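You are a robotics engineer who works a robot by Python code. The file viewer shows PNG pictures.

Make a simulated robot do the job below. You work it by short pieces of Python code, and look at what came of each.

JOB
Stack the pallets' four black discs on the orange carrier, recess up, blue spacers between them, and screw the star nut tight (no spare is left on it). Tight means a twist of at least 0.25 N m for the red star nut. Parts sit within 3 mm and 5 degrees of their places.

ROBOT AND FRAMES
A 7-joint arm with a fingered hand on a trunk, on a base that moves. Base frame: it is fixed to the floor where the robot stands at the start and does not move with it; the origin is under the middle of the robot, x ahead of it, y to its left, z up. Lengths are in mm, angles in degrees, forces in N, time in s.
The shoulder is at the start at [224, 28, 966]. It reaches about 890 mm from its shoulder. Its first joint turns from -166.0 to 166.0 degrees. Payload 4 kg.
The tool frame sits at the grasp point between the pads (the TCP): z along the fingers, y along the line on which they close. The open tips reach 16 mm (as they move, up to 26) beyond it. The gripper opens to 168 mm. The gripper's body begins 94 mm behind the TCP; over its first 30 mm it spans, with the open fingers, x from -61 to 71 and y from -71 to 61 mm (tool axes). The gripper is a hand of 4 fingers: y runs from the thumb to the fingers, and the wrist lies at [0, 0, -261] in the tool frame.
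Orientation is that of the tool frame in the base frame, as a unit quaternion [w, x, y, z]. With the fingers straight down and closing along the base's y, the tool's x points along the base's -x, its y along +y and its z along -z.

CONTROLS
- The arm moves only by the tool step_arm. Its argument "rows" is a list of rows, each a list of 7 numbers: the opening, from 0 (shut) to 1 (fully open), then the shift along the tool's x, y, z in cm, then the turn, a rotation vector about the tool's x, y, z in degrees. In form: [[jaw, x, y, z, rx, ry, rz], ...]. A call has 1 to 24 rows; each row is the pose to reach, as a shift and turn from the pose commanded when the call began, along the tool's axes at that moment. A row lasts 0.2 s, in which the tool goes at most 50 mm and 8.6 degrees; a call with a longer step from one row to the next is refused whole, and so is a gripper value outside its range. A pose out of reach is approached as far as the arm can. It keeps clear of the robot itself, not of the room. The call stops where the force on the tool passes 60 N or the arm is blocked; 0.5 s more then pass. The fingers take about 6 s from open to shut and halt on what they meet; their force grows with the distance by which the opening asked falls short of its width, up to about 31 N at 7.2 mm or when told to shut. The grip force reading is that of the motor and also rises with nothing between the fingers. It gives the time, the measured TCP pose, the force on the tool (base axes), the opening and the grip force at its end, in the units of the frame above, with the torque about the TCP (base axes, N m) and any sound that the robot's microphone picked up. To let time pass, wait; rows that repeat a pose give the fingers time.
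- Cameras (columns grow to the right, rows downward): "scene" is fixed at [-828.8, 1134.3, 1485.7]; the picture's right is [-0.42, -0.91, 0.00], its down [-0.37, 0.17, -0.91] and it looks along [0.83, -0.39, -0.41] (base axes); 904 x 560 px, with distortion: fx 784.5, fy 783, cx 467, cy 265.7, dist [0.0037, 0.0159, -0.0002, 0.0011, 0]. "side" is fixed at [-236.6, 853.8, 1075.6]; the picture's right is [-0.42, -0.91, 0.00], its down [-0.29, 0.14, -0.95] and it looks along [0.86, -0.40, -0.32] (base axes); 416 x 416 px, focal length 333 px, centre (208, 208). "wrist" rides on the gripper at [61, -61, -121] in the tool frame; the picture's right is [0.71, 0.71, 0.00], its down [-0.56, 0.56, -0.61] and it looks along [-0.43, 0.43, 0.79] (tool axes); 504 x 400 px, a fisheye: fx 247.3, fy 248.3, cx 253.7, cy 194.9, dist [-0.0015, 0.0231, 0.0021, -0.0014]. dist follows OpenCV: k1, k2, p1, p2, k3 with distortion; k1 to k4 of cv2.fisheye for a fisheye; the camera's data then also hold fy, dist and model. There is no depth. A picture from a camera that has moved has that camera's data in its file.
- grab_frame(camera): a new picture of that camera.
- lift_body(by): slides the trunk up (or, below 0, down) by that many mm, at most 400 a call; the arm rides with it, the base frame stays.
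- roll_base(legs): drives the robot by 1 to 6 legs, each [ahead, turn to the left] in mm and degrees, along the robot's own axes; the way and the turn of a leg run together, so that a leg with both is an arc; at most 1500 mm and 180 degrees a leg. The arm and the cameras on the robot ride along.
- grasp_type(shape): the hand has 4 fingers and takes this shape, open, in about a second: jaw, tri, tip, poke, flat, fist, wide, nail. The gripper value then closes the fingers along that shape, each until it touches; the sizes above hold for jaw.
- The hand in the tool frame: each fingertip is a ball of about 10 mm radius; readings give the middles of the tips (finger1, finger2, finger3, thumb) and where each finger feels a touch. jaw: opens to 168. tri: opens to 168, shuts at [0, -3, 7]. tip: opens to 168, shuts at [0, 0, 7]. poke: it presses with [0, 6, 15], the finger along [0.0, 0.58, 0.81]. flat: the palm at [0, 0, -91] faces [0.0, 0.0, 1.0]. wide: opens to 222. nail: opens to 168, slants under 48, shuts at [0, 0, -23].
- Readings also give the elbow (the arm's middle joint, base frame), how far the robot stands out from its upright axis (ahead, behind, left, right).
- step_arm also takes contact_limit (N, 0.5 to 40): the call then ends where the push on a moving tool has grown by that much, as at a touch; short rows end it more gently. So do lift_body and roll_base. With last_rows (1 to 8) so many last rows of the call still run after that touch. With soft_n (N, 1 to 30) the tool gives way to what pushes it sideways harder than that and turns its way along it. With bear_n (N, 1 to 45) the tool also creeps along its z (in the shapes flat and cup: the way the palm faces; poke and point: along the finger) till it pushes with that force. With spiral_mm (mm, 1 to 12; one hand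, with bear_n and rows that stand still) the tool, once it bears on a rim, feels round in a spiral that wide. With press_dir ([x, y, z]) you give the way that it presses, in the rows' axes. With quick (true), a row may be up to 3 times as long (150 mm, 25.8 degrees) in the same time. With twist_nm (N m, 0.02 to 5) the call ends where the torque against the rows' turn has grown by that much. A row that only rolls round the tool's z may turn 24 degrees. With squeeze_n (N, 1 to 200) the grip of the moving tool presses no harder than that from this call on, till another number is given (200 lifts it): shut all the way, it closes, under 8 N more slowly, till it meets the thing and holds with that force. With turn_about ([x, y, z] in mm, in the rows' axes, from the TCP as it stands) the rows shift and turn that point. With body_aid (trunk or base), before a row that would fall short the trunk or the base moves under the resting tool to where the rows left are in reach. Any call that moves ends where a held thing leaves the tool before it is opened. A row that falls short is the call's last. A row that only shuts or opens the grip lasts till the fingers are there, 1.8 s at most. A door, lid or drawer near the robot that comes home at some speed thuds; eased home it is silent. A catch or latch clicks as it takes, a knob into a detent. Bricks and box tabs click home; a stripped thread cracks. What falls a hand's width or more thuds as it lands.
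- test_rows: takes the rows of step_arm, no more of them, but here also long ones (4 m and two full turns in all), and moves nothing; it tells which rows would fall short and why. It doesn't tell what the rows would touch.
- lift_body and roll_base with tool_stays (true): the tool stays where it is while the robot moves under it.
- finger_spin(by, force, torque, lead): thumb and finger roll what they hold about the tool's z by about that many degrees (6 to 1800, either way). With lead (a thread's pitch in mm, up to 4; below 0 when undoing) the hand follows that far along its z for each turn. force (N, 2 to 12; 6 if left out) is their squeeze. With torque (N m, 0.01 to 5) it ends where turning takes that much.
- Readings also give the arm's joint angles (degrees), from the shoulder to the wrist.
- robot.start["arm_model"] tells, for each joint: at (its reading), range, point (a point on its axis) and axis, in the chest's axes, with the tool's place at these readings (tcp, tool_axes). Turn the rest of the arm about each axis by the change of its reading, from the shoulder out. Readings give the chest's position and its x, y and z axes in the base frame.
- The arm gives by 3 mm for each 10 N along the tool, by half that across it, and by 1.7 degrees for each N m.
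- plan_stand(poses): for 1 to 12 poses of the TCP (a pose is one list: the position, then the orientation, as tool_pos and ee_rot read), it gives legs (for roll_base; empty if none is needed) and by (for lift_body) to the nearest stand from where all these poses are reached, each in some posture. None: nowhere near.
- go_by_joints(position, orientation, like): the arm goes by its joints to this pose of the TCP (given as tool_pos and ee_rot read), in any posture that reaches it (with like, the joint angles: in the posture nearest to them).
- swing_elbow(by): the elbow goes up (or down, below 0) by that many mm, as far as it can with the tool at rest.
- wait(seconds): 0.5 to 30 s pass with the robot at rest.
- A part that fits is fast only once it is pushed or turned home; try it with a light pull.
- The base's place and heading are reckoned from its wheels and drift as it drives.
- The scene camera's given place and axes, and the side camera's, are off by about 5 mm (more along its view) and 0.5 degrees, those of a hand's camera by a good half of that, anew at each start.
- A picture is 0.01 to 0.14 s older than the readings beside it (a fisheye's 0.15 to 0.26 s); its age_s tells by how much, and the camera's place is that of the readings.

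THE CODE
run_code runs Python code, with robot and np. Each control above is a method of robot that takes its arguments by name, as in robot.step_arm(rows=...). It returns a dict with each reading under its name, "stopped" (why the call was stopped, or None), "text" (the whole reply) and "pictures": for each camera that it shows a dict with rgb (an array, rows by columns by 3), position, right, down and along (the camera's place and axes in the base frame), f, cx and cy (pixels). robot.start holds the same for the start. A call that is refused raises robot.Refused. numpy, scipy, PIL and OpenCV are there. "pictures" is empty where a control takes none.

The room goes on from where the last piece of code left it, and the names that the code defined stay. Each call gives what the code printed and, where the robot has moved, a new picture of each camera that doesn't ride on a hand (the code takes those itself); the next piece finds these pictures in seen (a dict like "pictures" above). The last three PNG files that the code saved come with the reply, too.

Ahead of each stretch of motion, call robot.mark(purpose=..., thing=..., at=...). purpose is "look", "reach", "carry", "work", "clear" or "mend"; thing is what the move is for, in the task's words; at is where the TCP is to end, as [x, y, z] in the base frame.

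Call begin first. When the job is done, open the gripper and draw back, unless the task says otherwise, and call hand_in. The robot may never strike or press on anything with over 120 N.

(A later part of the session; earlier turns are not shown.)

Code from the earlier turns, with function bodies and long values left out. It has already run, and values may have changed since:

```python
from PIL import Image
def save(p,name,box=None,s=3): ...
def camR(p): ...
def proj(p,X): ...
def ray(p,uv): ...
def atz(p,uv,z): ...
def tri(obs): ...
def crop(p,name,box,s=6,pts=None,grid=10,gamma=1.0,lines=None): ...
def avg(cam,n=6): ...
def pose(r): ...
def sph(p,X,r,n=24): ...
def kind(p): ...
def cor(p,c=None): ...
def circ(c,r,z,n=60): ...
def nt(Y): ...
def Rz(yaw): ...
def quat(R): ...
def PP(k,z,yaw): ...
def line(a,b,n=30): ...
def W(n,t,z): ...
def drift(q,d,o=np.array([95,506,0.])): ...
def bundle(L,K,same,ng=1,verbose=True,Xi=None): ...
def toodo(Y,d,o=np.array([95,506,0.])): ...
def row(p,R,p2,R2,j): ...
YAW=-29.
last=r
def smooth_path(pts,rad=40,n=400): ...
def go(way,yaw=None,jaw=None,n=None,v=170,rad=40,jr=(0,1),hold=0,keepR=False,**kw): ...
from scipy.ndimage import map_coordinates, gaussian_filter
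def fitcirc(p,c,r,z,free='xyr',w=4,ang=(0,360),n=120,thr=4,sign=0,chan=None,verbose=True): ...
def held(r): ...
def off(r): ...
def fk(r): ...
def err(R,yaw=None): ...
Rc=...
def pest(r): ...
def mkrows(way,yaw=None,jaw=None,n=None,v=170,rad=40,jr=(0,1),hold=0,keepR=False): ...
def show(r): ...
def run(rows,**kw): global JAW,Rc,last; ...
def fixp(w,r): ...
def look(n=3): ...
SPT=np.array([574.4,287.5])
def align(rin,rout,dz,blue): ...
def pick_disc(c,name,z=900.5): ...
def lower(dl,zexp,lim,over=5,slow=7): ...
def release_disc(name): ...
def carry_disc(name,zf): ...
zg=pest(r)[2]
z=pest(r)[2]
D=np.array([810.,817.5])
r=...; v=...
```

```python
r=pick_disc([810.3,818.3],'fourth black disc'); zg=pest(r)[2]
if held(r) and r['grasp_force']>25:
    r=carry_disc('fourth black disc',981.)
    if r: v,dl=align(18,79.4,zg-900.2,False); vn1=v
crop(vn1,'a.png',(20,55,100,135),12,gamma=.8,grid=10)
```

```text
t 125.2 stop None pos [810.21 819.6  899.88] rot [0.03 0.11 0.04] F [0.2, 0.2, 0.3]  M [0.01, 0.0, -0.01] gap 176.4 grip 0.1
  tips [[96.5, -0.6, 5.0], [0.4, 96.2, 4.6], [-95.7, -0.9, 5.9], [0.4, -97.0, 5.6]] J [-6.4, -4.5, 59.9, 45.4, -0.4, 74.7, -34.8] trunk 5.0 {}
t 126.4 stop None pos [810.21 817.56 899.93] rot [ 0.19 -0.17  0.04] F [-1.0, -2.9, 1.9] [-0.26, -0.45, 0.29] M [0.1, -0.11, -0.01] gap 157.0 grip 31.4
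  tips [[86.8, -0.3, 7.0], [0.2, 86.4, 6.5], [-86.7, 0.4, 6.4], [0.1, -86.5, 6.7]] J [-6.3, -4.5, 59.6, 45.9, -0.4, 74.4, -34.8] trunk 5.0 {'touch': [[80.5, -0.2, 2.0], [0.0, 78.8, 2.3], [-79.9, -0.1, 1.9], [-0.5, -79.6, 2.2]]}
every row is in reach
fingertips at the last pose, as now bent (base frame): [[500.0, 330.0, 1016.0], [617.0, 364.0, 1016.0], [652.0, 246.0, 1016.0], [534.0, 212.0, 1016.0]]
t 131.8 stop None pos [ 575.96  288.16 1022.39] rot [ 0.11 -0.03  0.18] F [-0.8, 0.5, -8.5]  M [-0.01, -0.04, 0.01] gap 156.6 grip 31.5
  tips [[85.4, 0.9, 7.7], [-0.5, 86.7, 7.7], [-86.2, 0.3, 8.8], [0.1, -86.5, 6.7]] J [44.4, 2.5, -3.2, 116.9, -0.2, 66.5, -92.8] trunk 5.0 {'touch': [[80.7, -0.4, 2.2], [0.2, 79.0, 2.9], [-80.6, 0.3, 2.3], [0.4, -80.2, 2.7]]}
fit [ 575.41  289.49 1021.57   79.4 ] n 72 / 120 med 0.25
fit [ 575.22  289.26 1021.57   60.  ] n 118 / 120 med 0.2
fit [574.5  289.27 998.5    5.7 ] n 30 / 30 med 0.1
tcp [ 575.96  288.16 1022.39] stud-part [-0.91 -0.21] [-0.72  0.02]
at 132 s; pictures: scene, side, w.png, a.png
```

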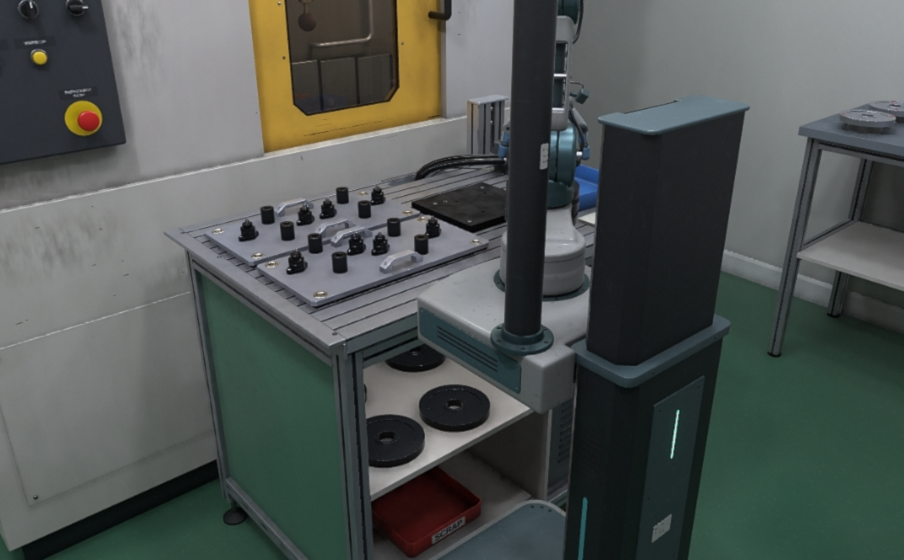

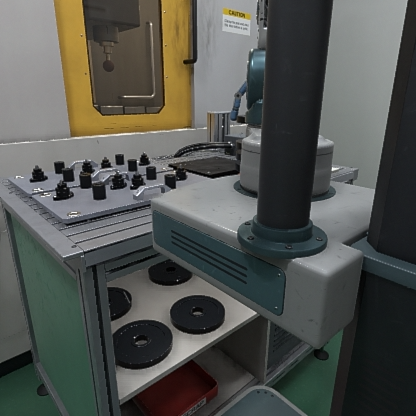

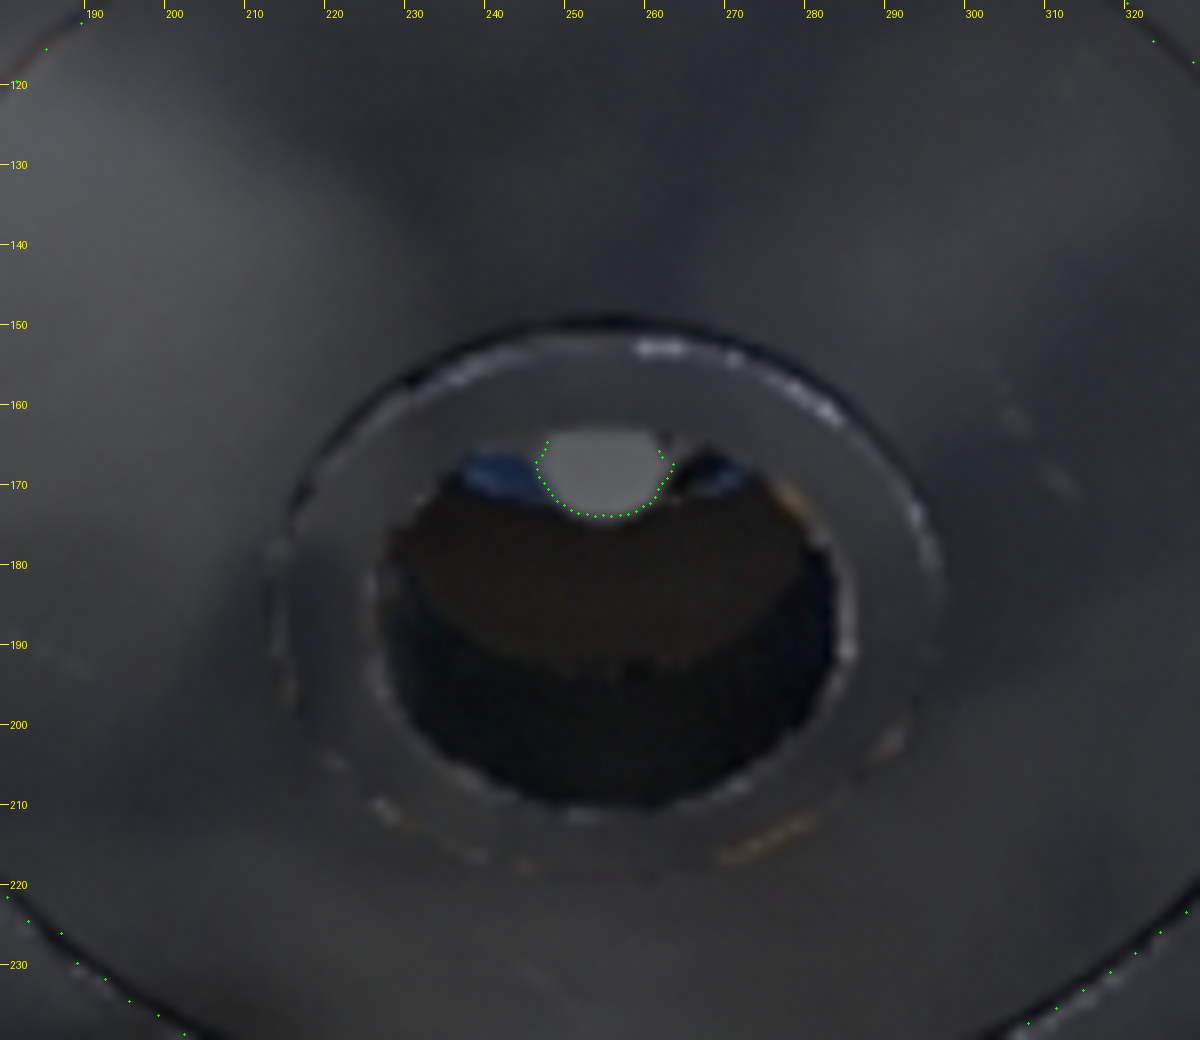

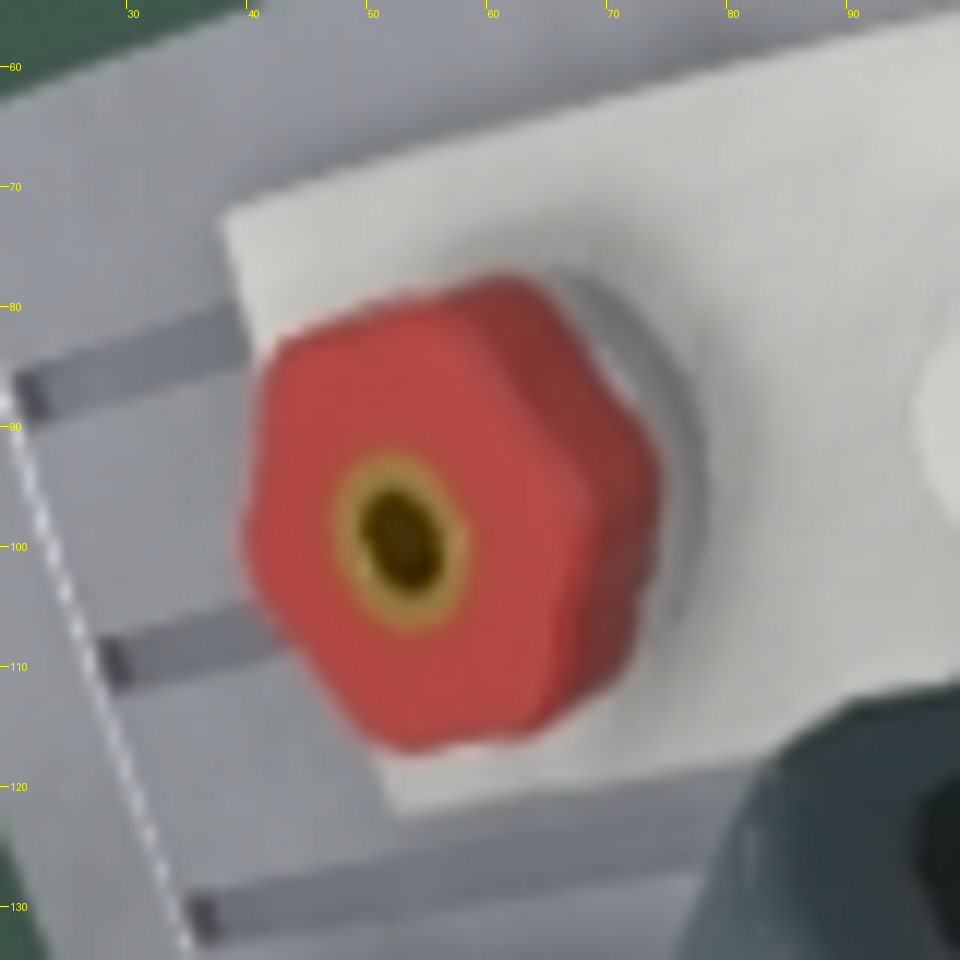

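```python
r=lower([-.9,-.3],980.5,6); z=pest(r)[2]
if 977<z<985:
    r=release_disc('fourth black disc')
v=look(); vtop=v
s,E3=fitcirc(v,[574.2,288.7],5.7,998.5,w=4,n=30,ang=(-95,125),free='xy')
crop(v,'w.png',(0,0,504,400),2.5,gamma=.8,grid=20,pts=E3)
def ortho(v,c,z,half=45,s=8):
    g=np.arange(-half,half,1/s); XX,YY=np.meshgrid(c[0]+g,c[1]-g)
    U=proj(cor(v),np.stack([XX.ravel(),YY.ravel(),np.full(XX.size,z)],1)); im=np.asarray(v['rgb'],float)
    return np.stack([map_coordinates(im[...,k],[U[:,1],U[:,0]],order=3).reshape(XX.shape) for k in range(3)],-1).clip(0,255).astype('uint8')
N=atz(cor(vn1),(53,99.6),869.5); print(N)
for uv in [(42,83.5),(57.5,80.5),(68.5,96.5),(64.5,114.5),(51.5,116.8),(39.7,101)]:
    q=atz(cor(vn1),uv,869.5)-N; print(np.hypot(*q[:2]).round(1),(np.degrees(np.arctan2(q[1],q[0]))%60).round(1))
Image.fromarray(ortho(vn1,N,869.5)).save('a.png')
```

```text
t 135.7 stop stopped in row 16: the force on the tool changed by as much as was asked; the commanded pose now lies on the row's line, as far along as the tool got pos [575.4  288.39 981.13] rot [0.14 0.08 0.15] F [-0.7, -0.5, -7.7]  M [0.04, -0.03, 0.05] gap 156.5 grip 30.8
  tips [[87.1, 0.3, 7.0], [-0.5, 86.7, 7.7], [-86.9, 0.1, 6.7], [0.1, -86.5, 6.7]] J [44.5, 2.5, -0.1, 122.1, -0.3, 58.1, -92.9] trunk 5.0 {'touch': [[80.0, 0.2, 2.6], [-0.4, 79.2, 3.1], [-80.1, 0.2, 2.0], [-0.1, -80.3, 2.2]], 'stopped in row 16': "the force on the tool changed by as much as was asked; the commanded pose now lies on the row's line, as far along as the tool got"}
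t 136.7 stop None pos [574.92 288.25 980.48] rot [0.14 0.08 0.15] F [-0.4, -0.7, -0.3] [0.1, -0.03, -1.79] M [0.0, 0.01, 0.03] gap 169.6 grip 0.0
  tips [[93.9, 0.7, 5.8], [-0.3, 95.2, 5.6], [-95.4, 0.0, 6.3], [1.0, -95.6, 6.0]] J [44.5, 2.5, -0.2, 122.3, -0.1, 58.0, -92.9] trunk 5.0 {}
fit [574.44 288.78 980.22  60.  ] n 112 / 120 med 0.2
fit [574.54 288.87 998.5    5.7 ] n 30 / 30 med 0.29
[611.33  18.33 869.5 ]
28.5 41.7
29.6 39.4
29.7 44.6
27.5 44.8
27.1 46.8
27.2 40.2
at 137 s; pictures: scene, side, w.png, a.png
```

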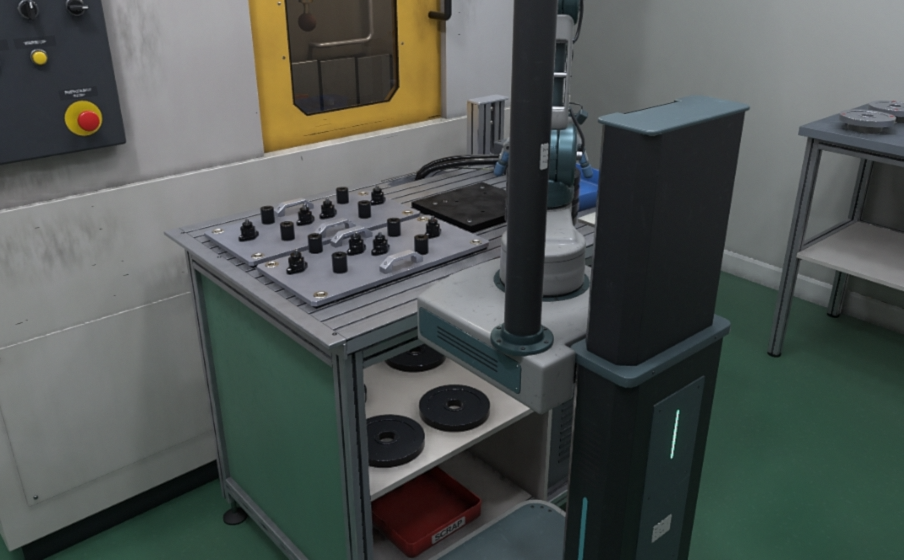

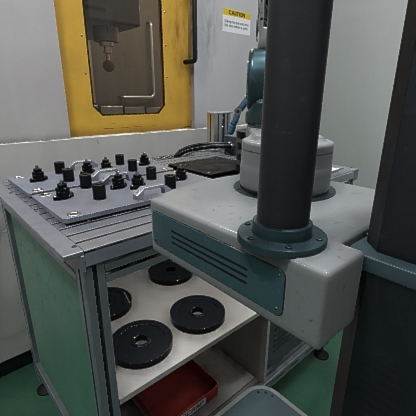

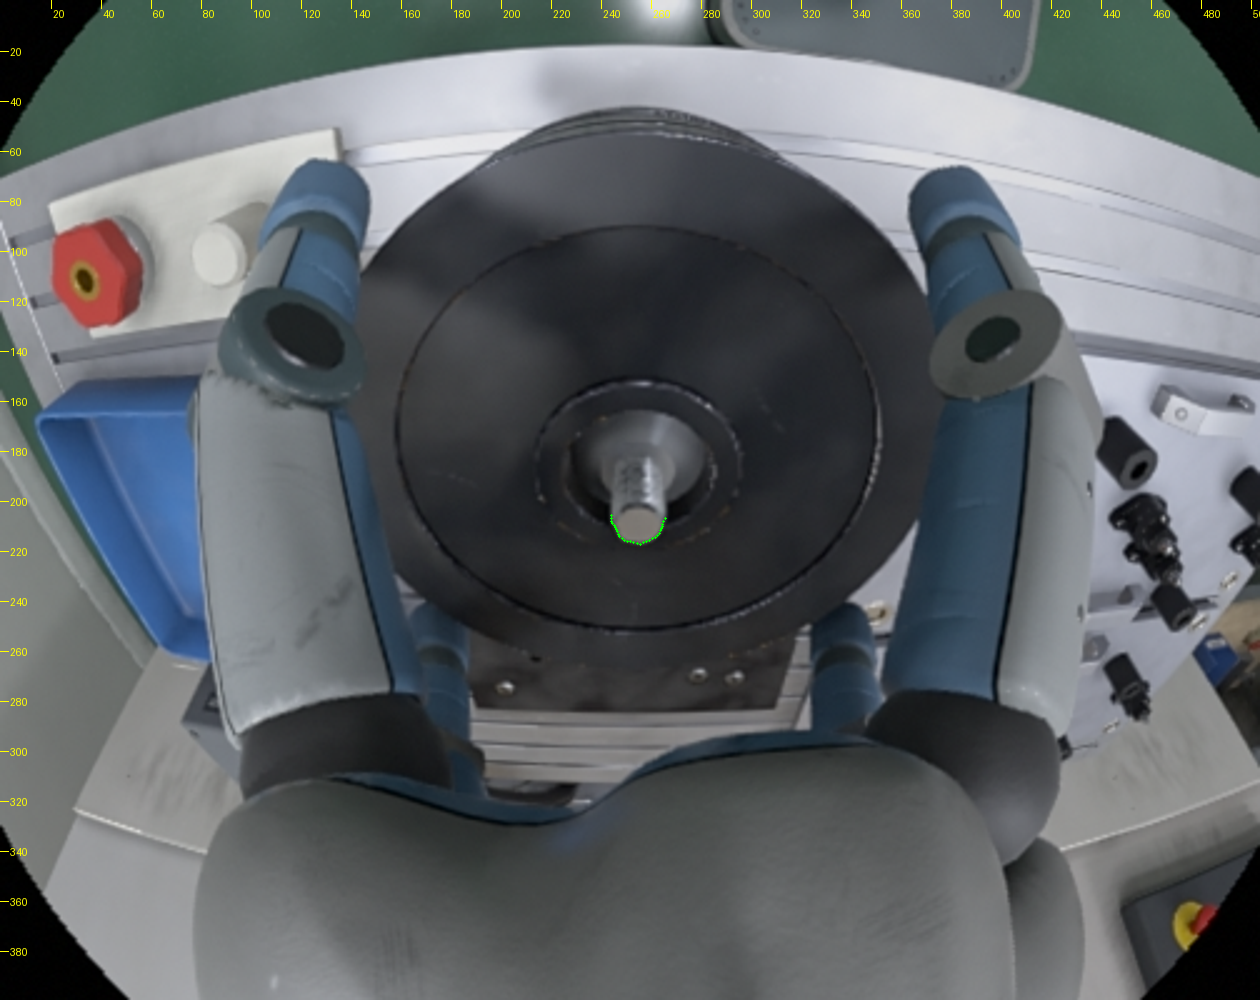

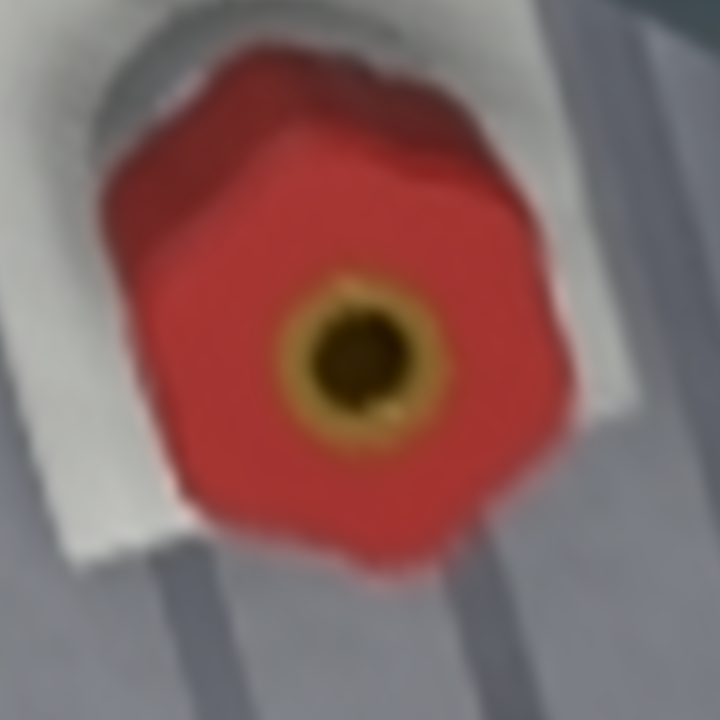

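```python
p=pest(last); N2=np.array([611.5,16.8]); YAW=-32.
robot.mark(purpose='reach',thing='red star nut',at=[611.5,16.8,868.])
u=(N2-p[:2])/np.linalg.norm(N2-p[:2])
rows=mkrows([[*p[:2],1035],[*(N2-u*30),1030],[*N2,940],[*N2,905]],jaw=78/222,rad=[45,80,20],jr=(.1,.9),n=17)
t=robot.test_rows(rows=rows)['text']; print(t)
if t.startswith('every'):
    r=run(rows); v=look(); vn2=v
    b,E=fitcirc(v,N,11,870,sign=-1,chan=[0,1,0],w=5); h,E2=fitcirc(v,b,6.3,870,sign=1,w=2)
    crop(v,'w.png',(130,60,380,270),5,gamma=.8,grid=20,pts=np.vstack([E,E2]))
    Image.fromarray(ortho(v,b,870)).save('a.png')
    print(tri([(cor(v),proj(cor(v),b[:3])[0]),(cor(vn1),(53,99.6)),(cor(vtop),(33.3,111.8))]))
```

```text
every row is in reach
fingertips at the last pose, as now bent (base frame): [[532.0, 66.0, 899.0], [662.0, 97.0, 899.0], [692.0, -34.0, 899.0], [561.0, -64.0, 899.0]]
t 140.5 stop None pos [610.67  16.44 903.91] rot [-0.11  0.03  0.42] F [0.5, -0.2, -0.7]  M [0.02, -0.01, 0.04] gap 78.0 grip 0.1
  tips [[48.1, 0.0, 7.2], [-0.5, 48.1, 7.6], [-47.5, -0.6, 7.2], [1.0, -48.2, 6.1]] J [60.8, 5.0, 50.0, 62.6, 0.3, 67.4, -109.3] trunk 5.0 {}
fit [611.17  15.35 870.    10.58] n 120 / 120 med 0.18
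fit [610.67  15.39 870.     6.24] n 120 / 120 med 0.2
(array([612.9 ,  15.78, 866.54]), [array([ 0.06, -0.24]), array([0.06, 0.19]), array([-0.11, -0.07])])
at 140 s; pictures: scene, side, w.png, a.png
```

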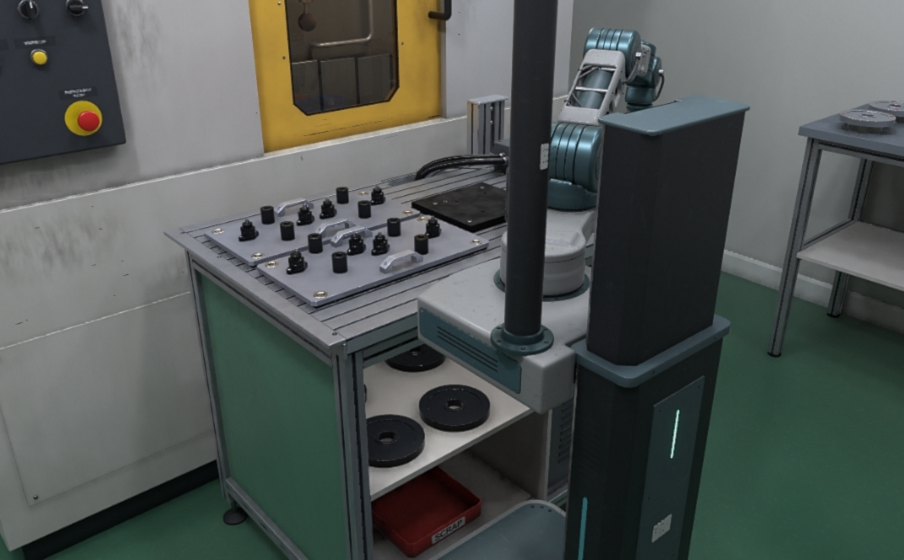

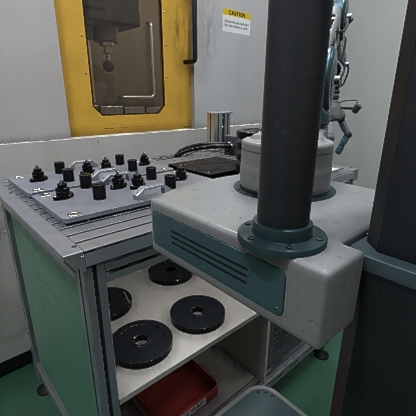

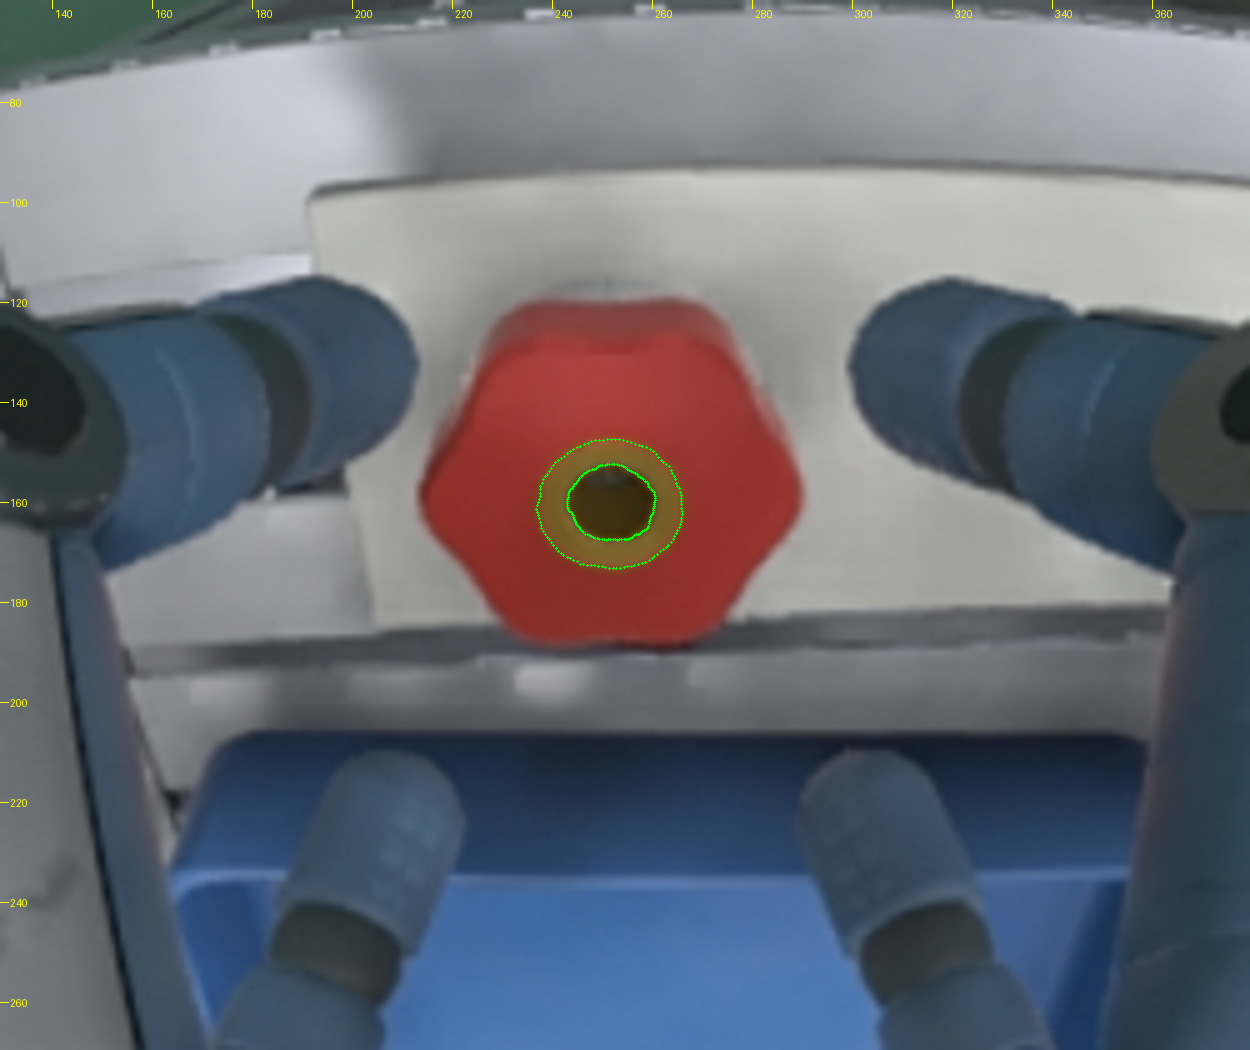

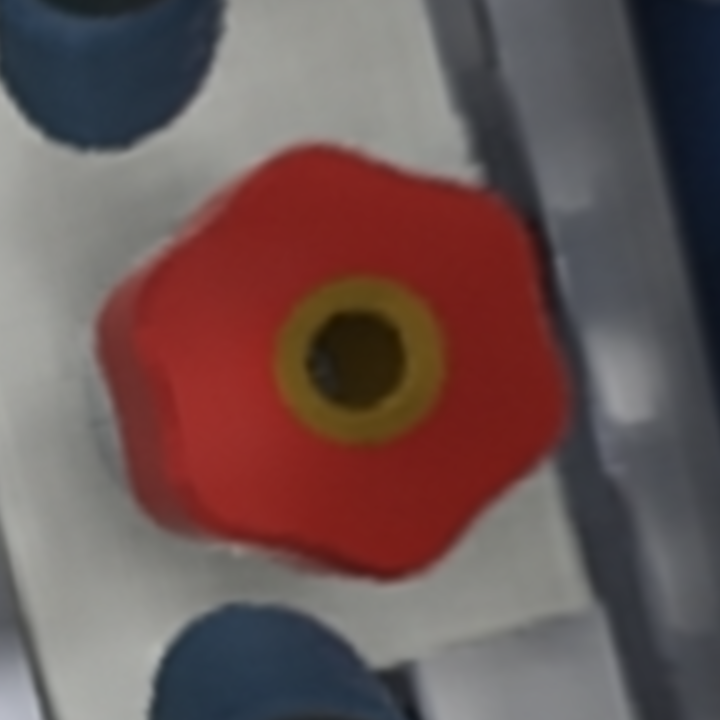

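```python
robot.mark(purpose='reach',thing='red star nut',at=[611.6,14.2,866.5])
go([[611.6,14.2,885],[611.6,14.2,866.5]],v=60,jaw=68/222)
r=run([[0,0,0,0,0,0,0]],squeeze_n=20); zg=pest(r)[2]
v=look(); vn3=v
b,E=fitcirc(v,pest(r)+[0,1.5,0],10.7,868.5,sign=-1,chan=[0,1,0],w=5)
crop(v,'w.png',(150,100,360,270),6,gamma=.8,grid=20,pts=E)
```

```text
t 141.8 stop None pos [613.26  14.14 866.61] rot [-0.14 -0.08  0.42] F [0.1, -0.3, 0.1]  M [0.0, 0.0, 0.03] gap 67.9 grip 0.1
  tips [[42.9, 0.2, 7.4], [0.3, 42.1, 6.3], [-43.6, 0.1, 5.9], [0.2, -43.0, 6.8]] J [60.8, 5.1, 54.2, 62.8, 0.2, 62.9, -109.4] trunk 5.0 {}
t 143.2 stop None pos [613.41  13.7  866.6 ] rot [-0.11  0.03  0.42] F [0.3, -0.4, 1.3] [-0.22, -0.05, 0.16] M [0.04, -0.01, 0.01] gap 50.3 grip 20.2
  tips [[33.7, -0.2, 5.8], [0.6, 34.7, 6.7], [-33.1, -0.2, 5.8], [0.6, -31.7, 6.2]] J [60.8, 5.1, 54.2, 62.7, 0.2, 62.9, -109.4] trunk 5.0 {'touch': [[27.3, -0.5, 5.4], [-0.3, 27.8, 6.3], [-26.9, 0.2, 5.5], [-0.5, -25.7, 5.8]]}
fit [613.83  16.79 868.5   10.78] n 120 / 120 med 0.21
at 143 s; pictures: scene, side, w.png
```

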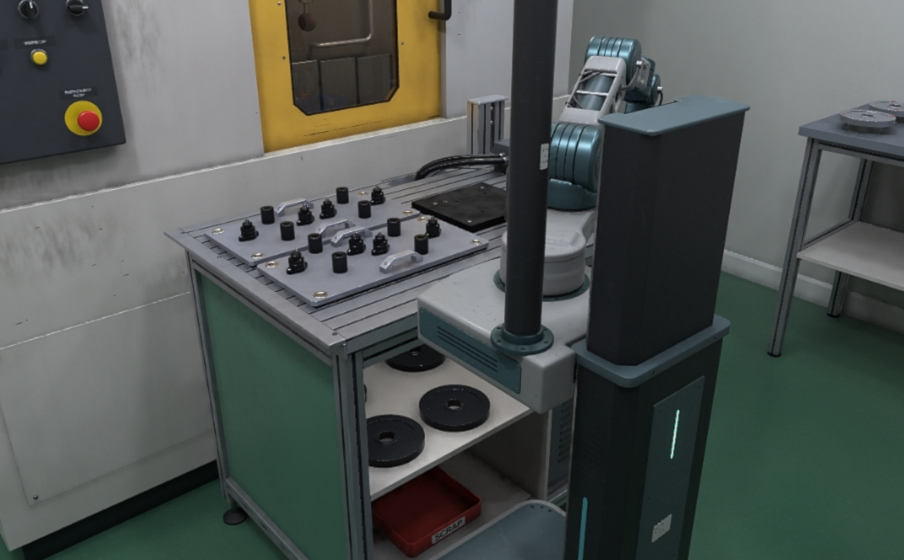

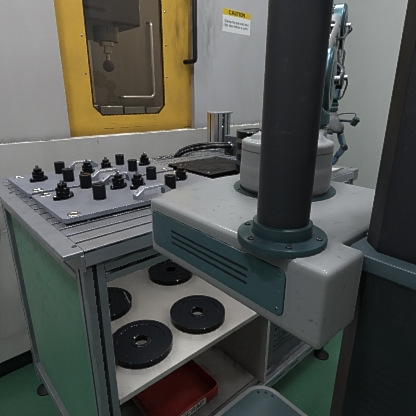

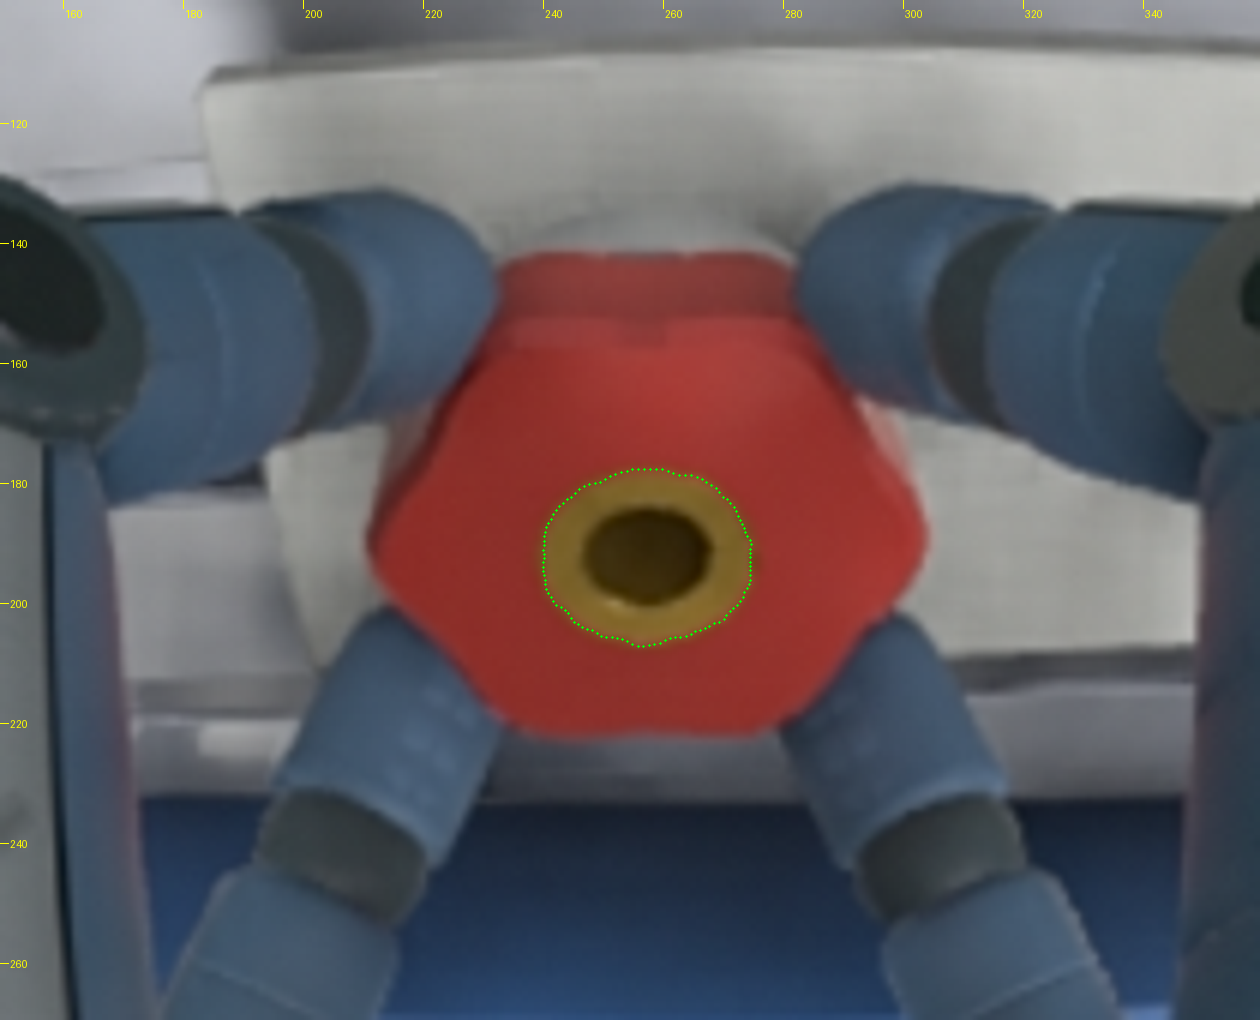

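```python
noff=np.array([.25,1.25,0]); YAW=36.
STUD=np.array([574.6,287.4])
p=pest(last); T=STUD-(Rz(YAW)@noff)[:2]; u=(p[:2]-T)/np.linalg.norm(p[:2]-T)
robot.mark(purpose='carry',thing='red star nut',at=[float(T[0]),float(T[1]),1022.])
rows=mkrows([[*p[:2],975],[*(T+u*170),1055],[*T,1055],[*T,1032]],n=19,rad=[55,55,20])
rv=np.array(rows[-1][4:])
for i,x in enumerate(rows):
    s=np.clip((i-3)/13,0,1); s=s*s*(3-2*s); x[4:]=[float(a) for a in rv*s]
t=robot.test_rows(rows=rows)['text']; print(t)
def nutlook(name='w.png'):
    v=look(); p=pest(last)
    b,E=fitcirc(v,atz(cor(v),(257,192),p[2]+1.9),10.75,p[2]+1.9,sign=-1,chan=[0,1,0],w=5)
    d,E2=fitcirc(v,[574.5,288.8],60,980.2,thr=2,free='xy',w=5)
    d2,E3=fitcirc(v,d,60,980.2,thr=2,free='xyz',w=2)
    crop(v,name,(90,20,420,290),4,gamma=.7,grid=20,pts=np.vstack([E,E2])); print('tcp',p,'disc-nut',d[:2]-b[:2]); return v
if t.startswith('every'):
    r=run(rows); print(r["joints allow a turn about the tool's z of"]); v=nutlook()
```

```text
every row is in reach
fingertips at the last pose, as now bent (base frame): [[547.0, 267.0, 1027.0], [554.0, 315.0, 1027.0], [601.0, 306.0, 1027.0], [593.0, 261.0, 1027.0]]
t 147.5 stop None pos [ 574.36  287.02 1031.56] rot [0.04 0.25 0.  ] F [-0.2, 0.6, -1.5]  M [-0.02, -0.02, -0.01] gap 50.3 grip 19.9
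  tips [[32.9, 0.6, 5.8], [0.1, 34.4, 5.7], [-33.1, -0.2, 5.8], [0.6, -31.7, 6.2]] J [54.5, -13.1, -3.3, 115.0, 0.4, 68.6, -152.7] trunk 5.0 {'touch': [[26.3, 0.2, 6.4], [-0.7, 27.9, 5.8], [-26.8, 0.2, 6.5], [0.1, -25.7, 5.9]]}
[340.0, -20.0]
fit [ 572.22  289.38 1033.46   10.77] n 120 / 120 med 0.1
fit [573.53 287.82 980.2   60.  ] n 79 / 120 med 0.5
fit [573.06 287.47 981.35  60.  ] n 80 / 120 med 0.22
tcp [ 574.36  287.02 1031.56] disc-nut [ 1.31 -1.56]
at 147 s; pictures: scene, side, w.png
```

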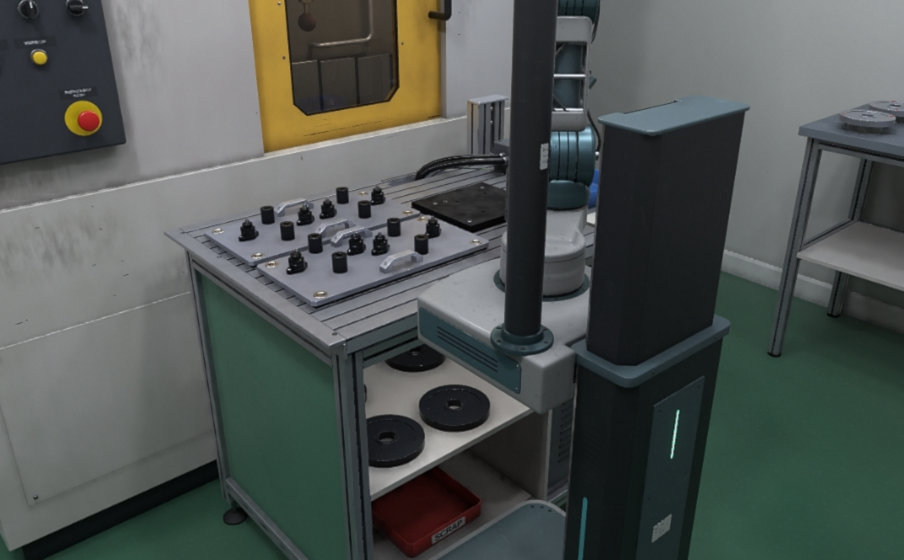

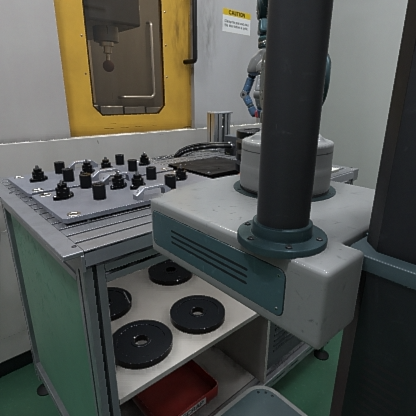

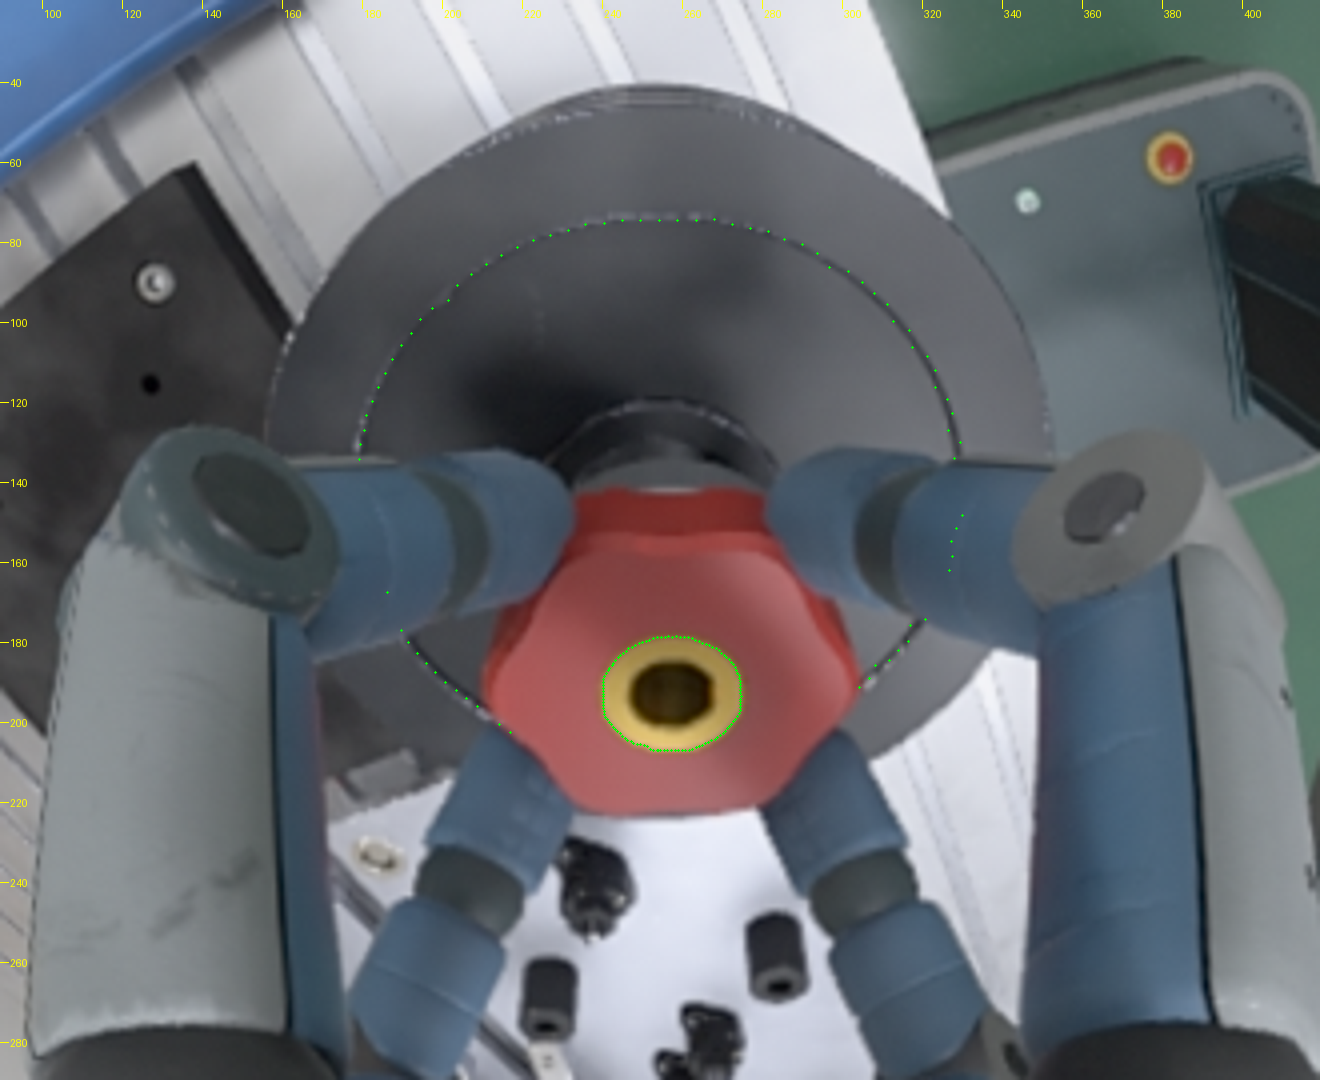

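```python
dl=np.array([1.1,-.8])
rows=[[0]+[float(x) for x in Rc.T@np.array([*(dl*min(1,i/2)),-1.2*i])/10]+[0,0,0] for i in range(1,19)]
r=run(rows,contact_limit=3); print(r['text'][-250:])
v=nutlook()
```

```text
t 151.6 stop stopped in row 18: the force on the tool changed by as much as was asked; the commanded pose now lies on the row's line, as far along as the tool got pos [ 575.78  286.26 1015.14] rot [-0.07  0.22  0.  ] F [0.1, 0.6, -0.7]  M [-0.06, -0.03, -0.02] gap 49.8 grip 19.5
  tips [[33.8, 0.2, 6.2], [0.1, 34.4, 5.7], [-33.1, -0.2, 5.8], [0.6, -31.7, 6.2]] J [54.5, -13.3, -2.1, 117.1, 0.6, 65.1, -152.7] trunk 5.0 {'touch': [[27.2, -0.2, 6.1], [-0.4, 28.3, 6.8], [-26.9, 0.4, 5.8], [0.2, -26.2, 6.5]], 'stopped in row 18': "the force on the tool changed by as much as was asked; the commanded pose now lies on the row's line, as far along as the tool got"}
.1, 1100.4]
chest axes: [[0.9659, 0.259, -0.0001], [-0.259, 0.9659, 0.0001], [0.0001, -0.0001, 1.0]]
stopped in row 18: the force on the tool changed by as much as was asked; the commanded pose now lies on the row's line, as far along as the tool got
fit [ 573.68  288.34 1017.04   10.69] n 120 / 120 med 0.1
fit [574.06 287.78 980.2   60.  ] n 93 / 120 med 0.41
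fit [574.3  287.95 979.78  60.  ] n 92 / 120 med 0.3
tcp [ 575.78  286.26 1015.14] disc-nut [ 0.38 -0.56]
at 152 s; pictures: scene, side, w.png
```

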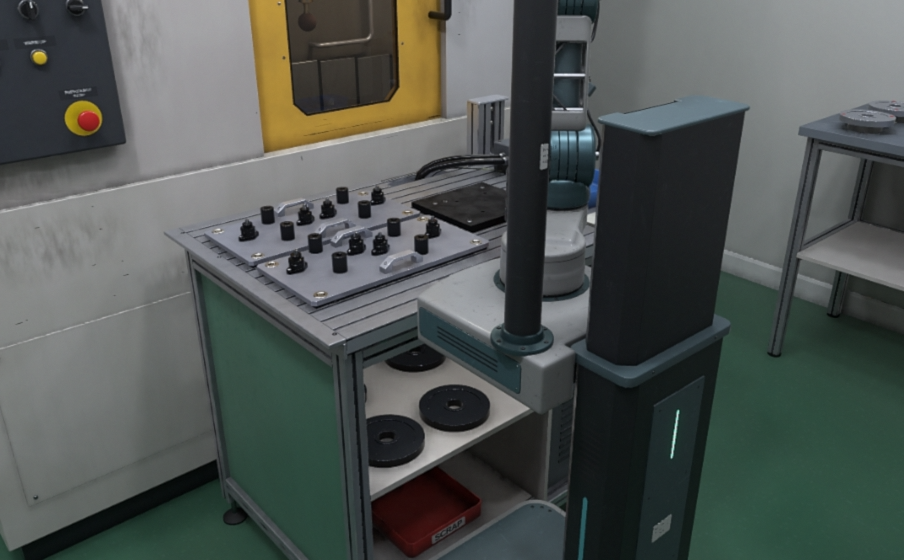

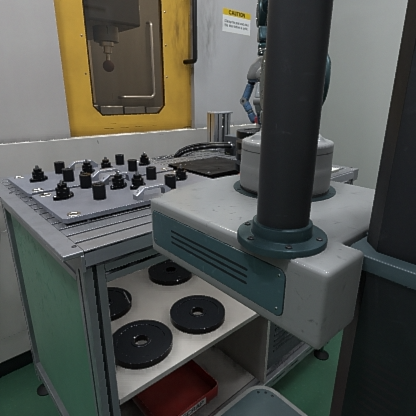

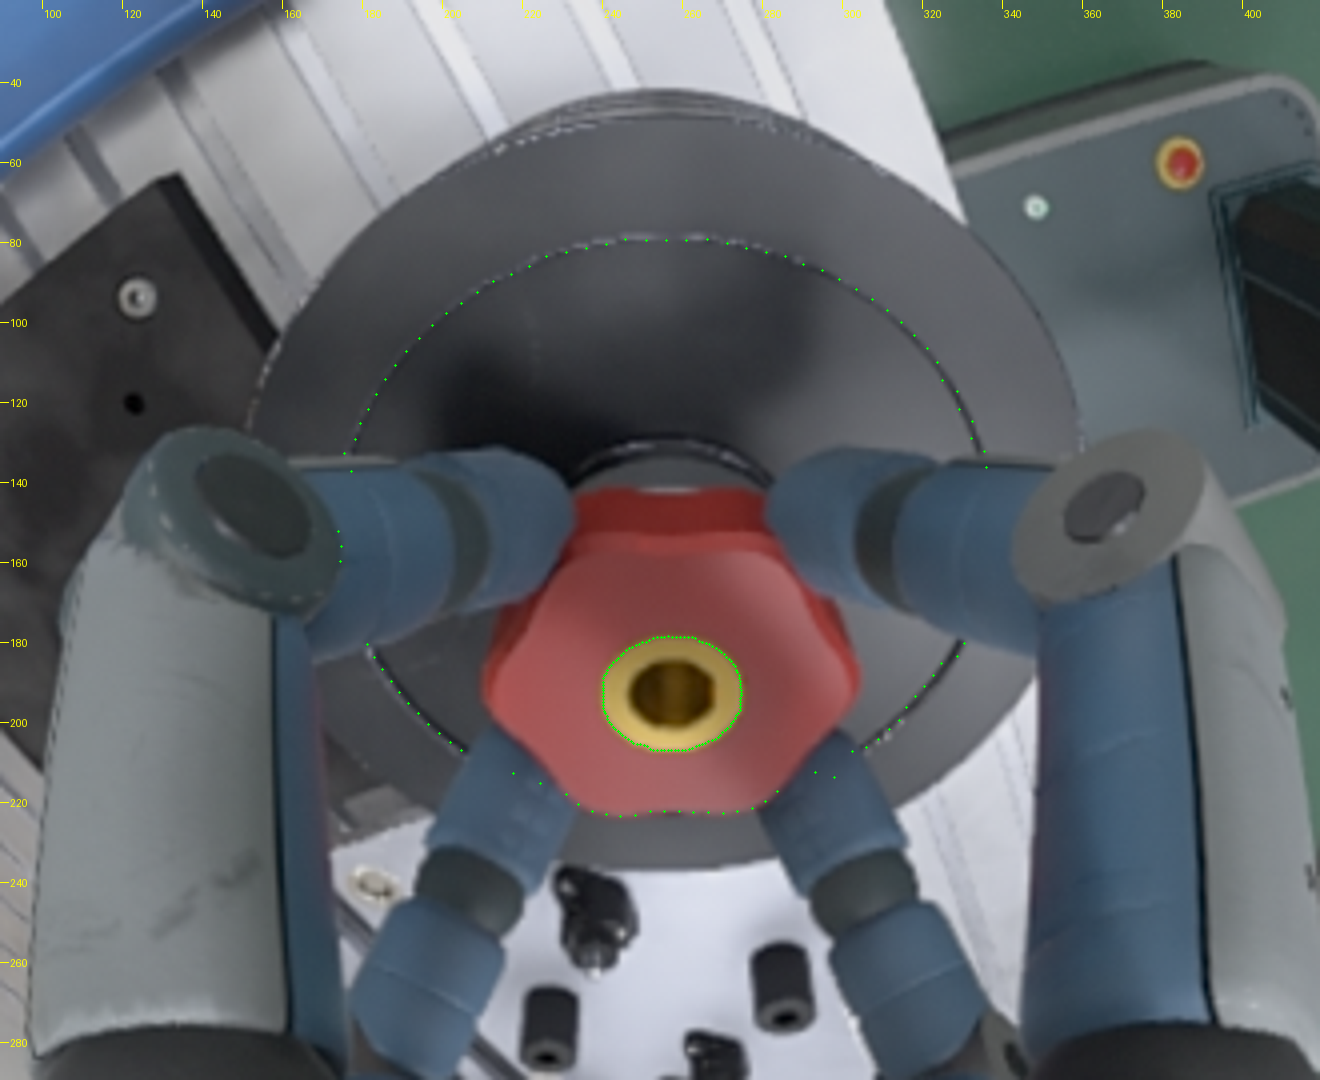

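```python
p=pest(last)
robot.mark(purpose='work',thing='red star nut',at=[574.8,287.2,1009.])
def turnrows(a,j,step=20,dz=0):
    n=int(np.ceil(abs(a)/step))+2; w=np.ones(n); w[[0,-1]]=.35; w[[1,-2]]=.75; s=np.cumsum(w)/w.sum()
    return [[j,0,0,float(dz*x/10),0,0,float(a*x)] for x in s]
rows=turnrows(315,0,18)
print(robot.test_rows(rows=rows)['text'])
try:
    r=run(rows,bear_n=4,twist_nm=0.3,turn_about=[.25,1.25,0]); print(r['text'])
    v=nutlook()
except robot.Refused as e: print('refused',e)
```

```text
every row is in reach
fingertips at the last pose, as now bent (base frame): [[570.0, 253.0, 1009.0], [542.0, 292.0, 1009.0], [581.0, 319.0, 1009.0], [607.0, 281.0, 1009.0]]
t 156.1 stop None pos [ 575.53  286.12 1012.71] rot [-0.19 -0.18 44.92] F [-0.3, 0.0, 2.5]  M [-0.08, -0.03, 0.05] gap 49.6 grip 19.7
  tips [[32.8, 0.2, 6.1], [0.1, 34.4, 5.7], [-33.1, -0.2, 5.8], [0.6, -31.7, 6.2]] J [12.4, 49.7, 5.6, 108.6, -0.2, 65.6, 142.3] trunk 5.0 {'touch': [[27.3, -0.5, 5.9], [-0.6, 27.9, 6.3], [-26.7, -0.3, 5.9], [-0.2, -25.8, 6.2]]}
t: 156.1
tool_pos: [575.6, 286.2, 1012.2]
ee_rot: [0.001, -0.649, 0.761, -0.002]
force: [-0.3, 0.0, 2.5]
moment: [-0.08, -0.03, 0.05]
finger_gap: 49.6
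grasp_force: 19.7
shape: wide
fingertips: [[32.8, 0.2, 6.1], [0.1, 34.4, 5.7], [-33.1, -0.2, 5.8], [0.6, -31.7, 6.2]]
touch: [[27.3, -0.5, 5.9], [-0.6, 27.9, 6.3], [-26.7, -0.3, 5.9], [-0.2, -25.8, 6.2]]
joint angles: [12.4, 49.7, 5.6, 108.6, -0.2, 65.6, 142.3]
elbow: [385.1, 487.8, 1359.1]
joints allow a turn about the tool's z of: [30.0, -340.0]
trunk travel left (down, up): [-585.0, 5.0]
robot x, y, heading: [121.3, 510.7, 15.1]
stands out: [459.0, 260.0, 267.0, 442.0]
chest position: [120.5, 510.2, 1100.5]
chest axes: [[0.9659, 0.2589, 0.0001], [-0.2589, 0.9659, -0.0001], [-0.0001, 0.0001, 1.0]]
fit [ 573.55  287.   1014.61   10.85] n 120 / 120 med 0.1
fit [574.7 285.9 980.2  60. ] n 100 / 120 med 0.3
fit [574.72 285.86 980.45  60.  ] n 99 / 120 med 0.28
tcp [ 575.53  286.12 1012.71] disc-nut [ 1.15 -1.1 ]
at 156 s; pictures: scene, side, w.png
```

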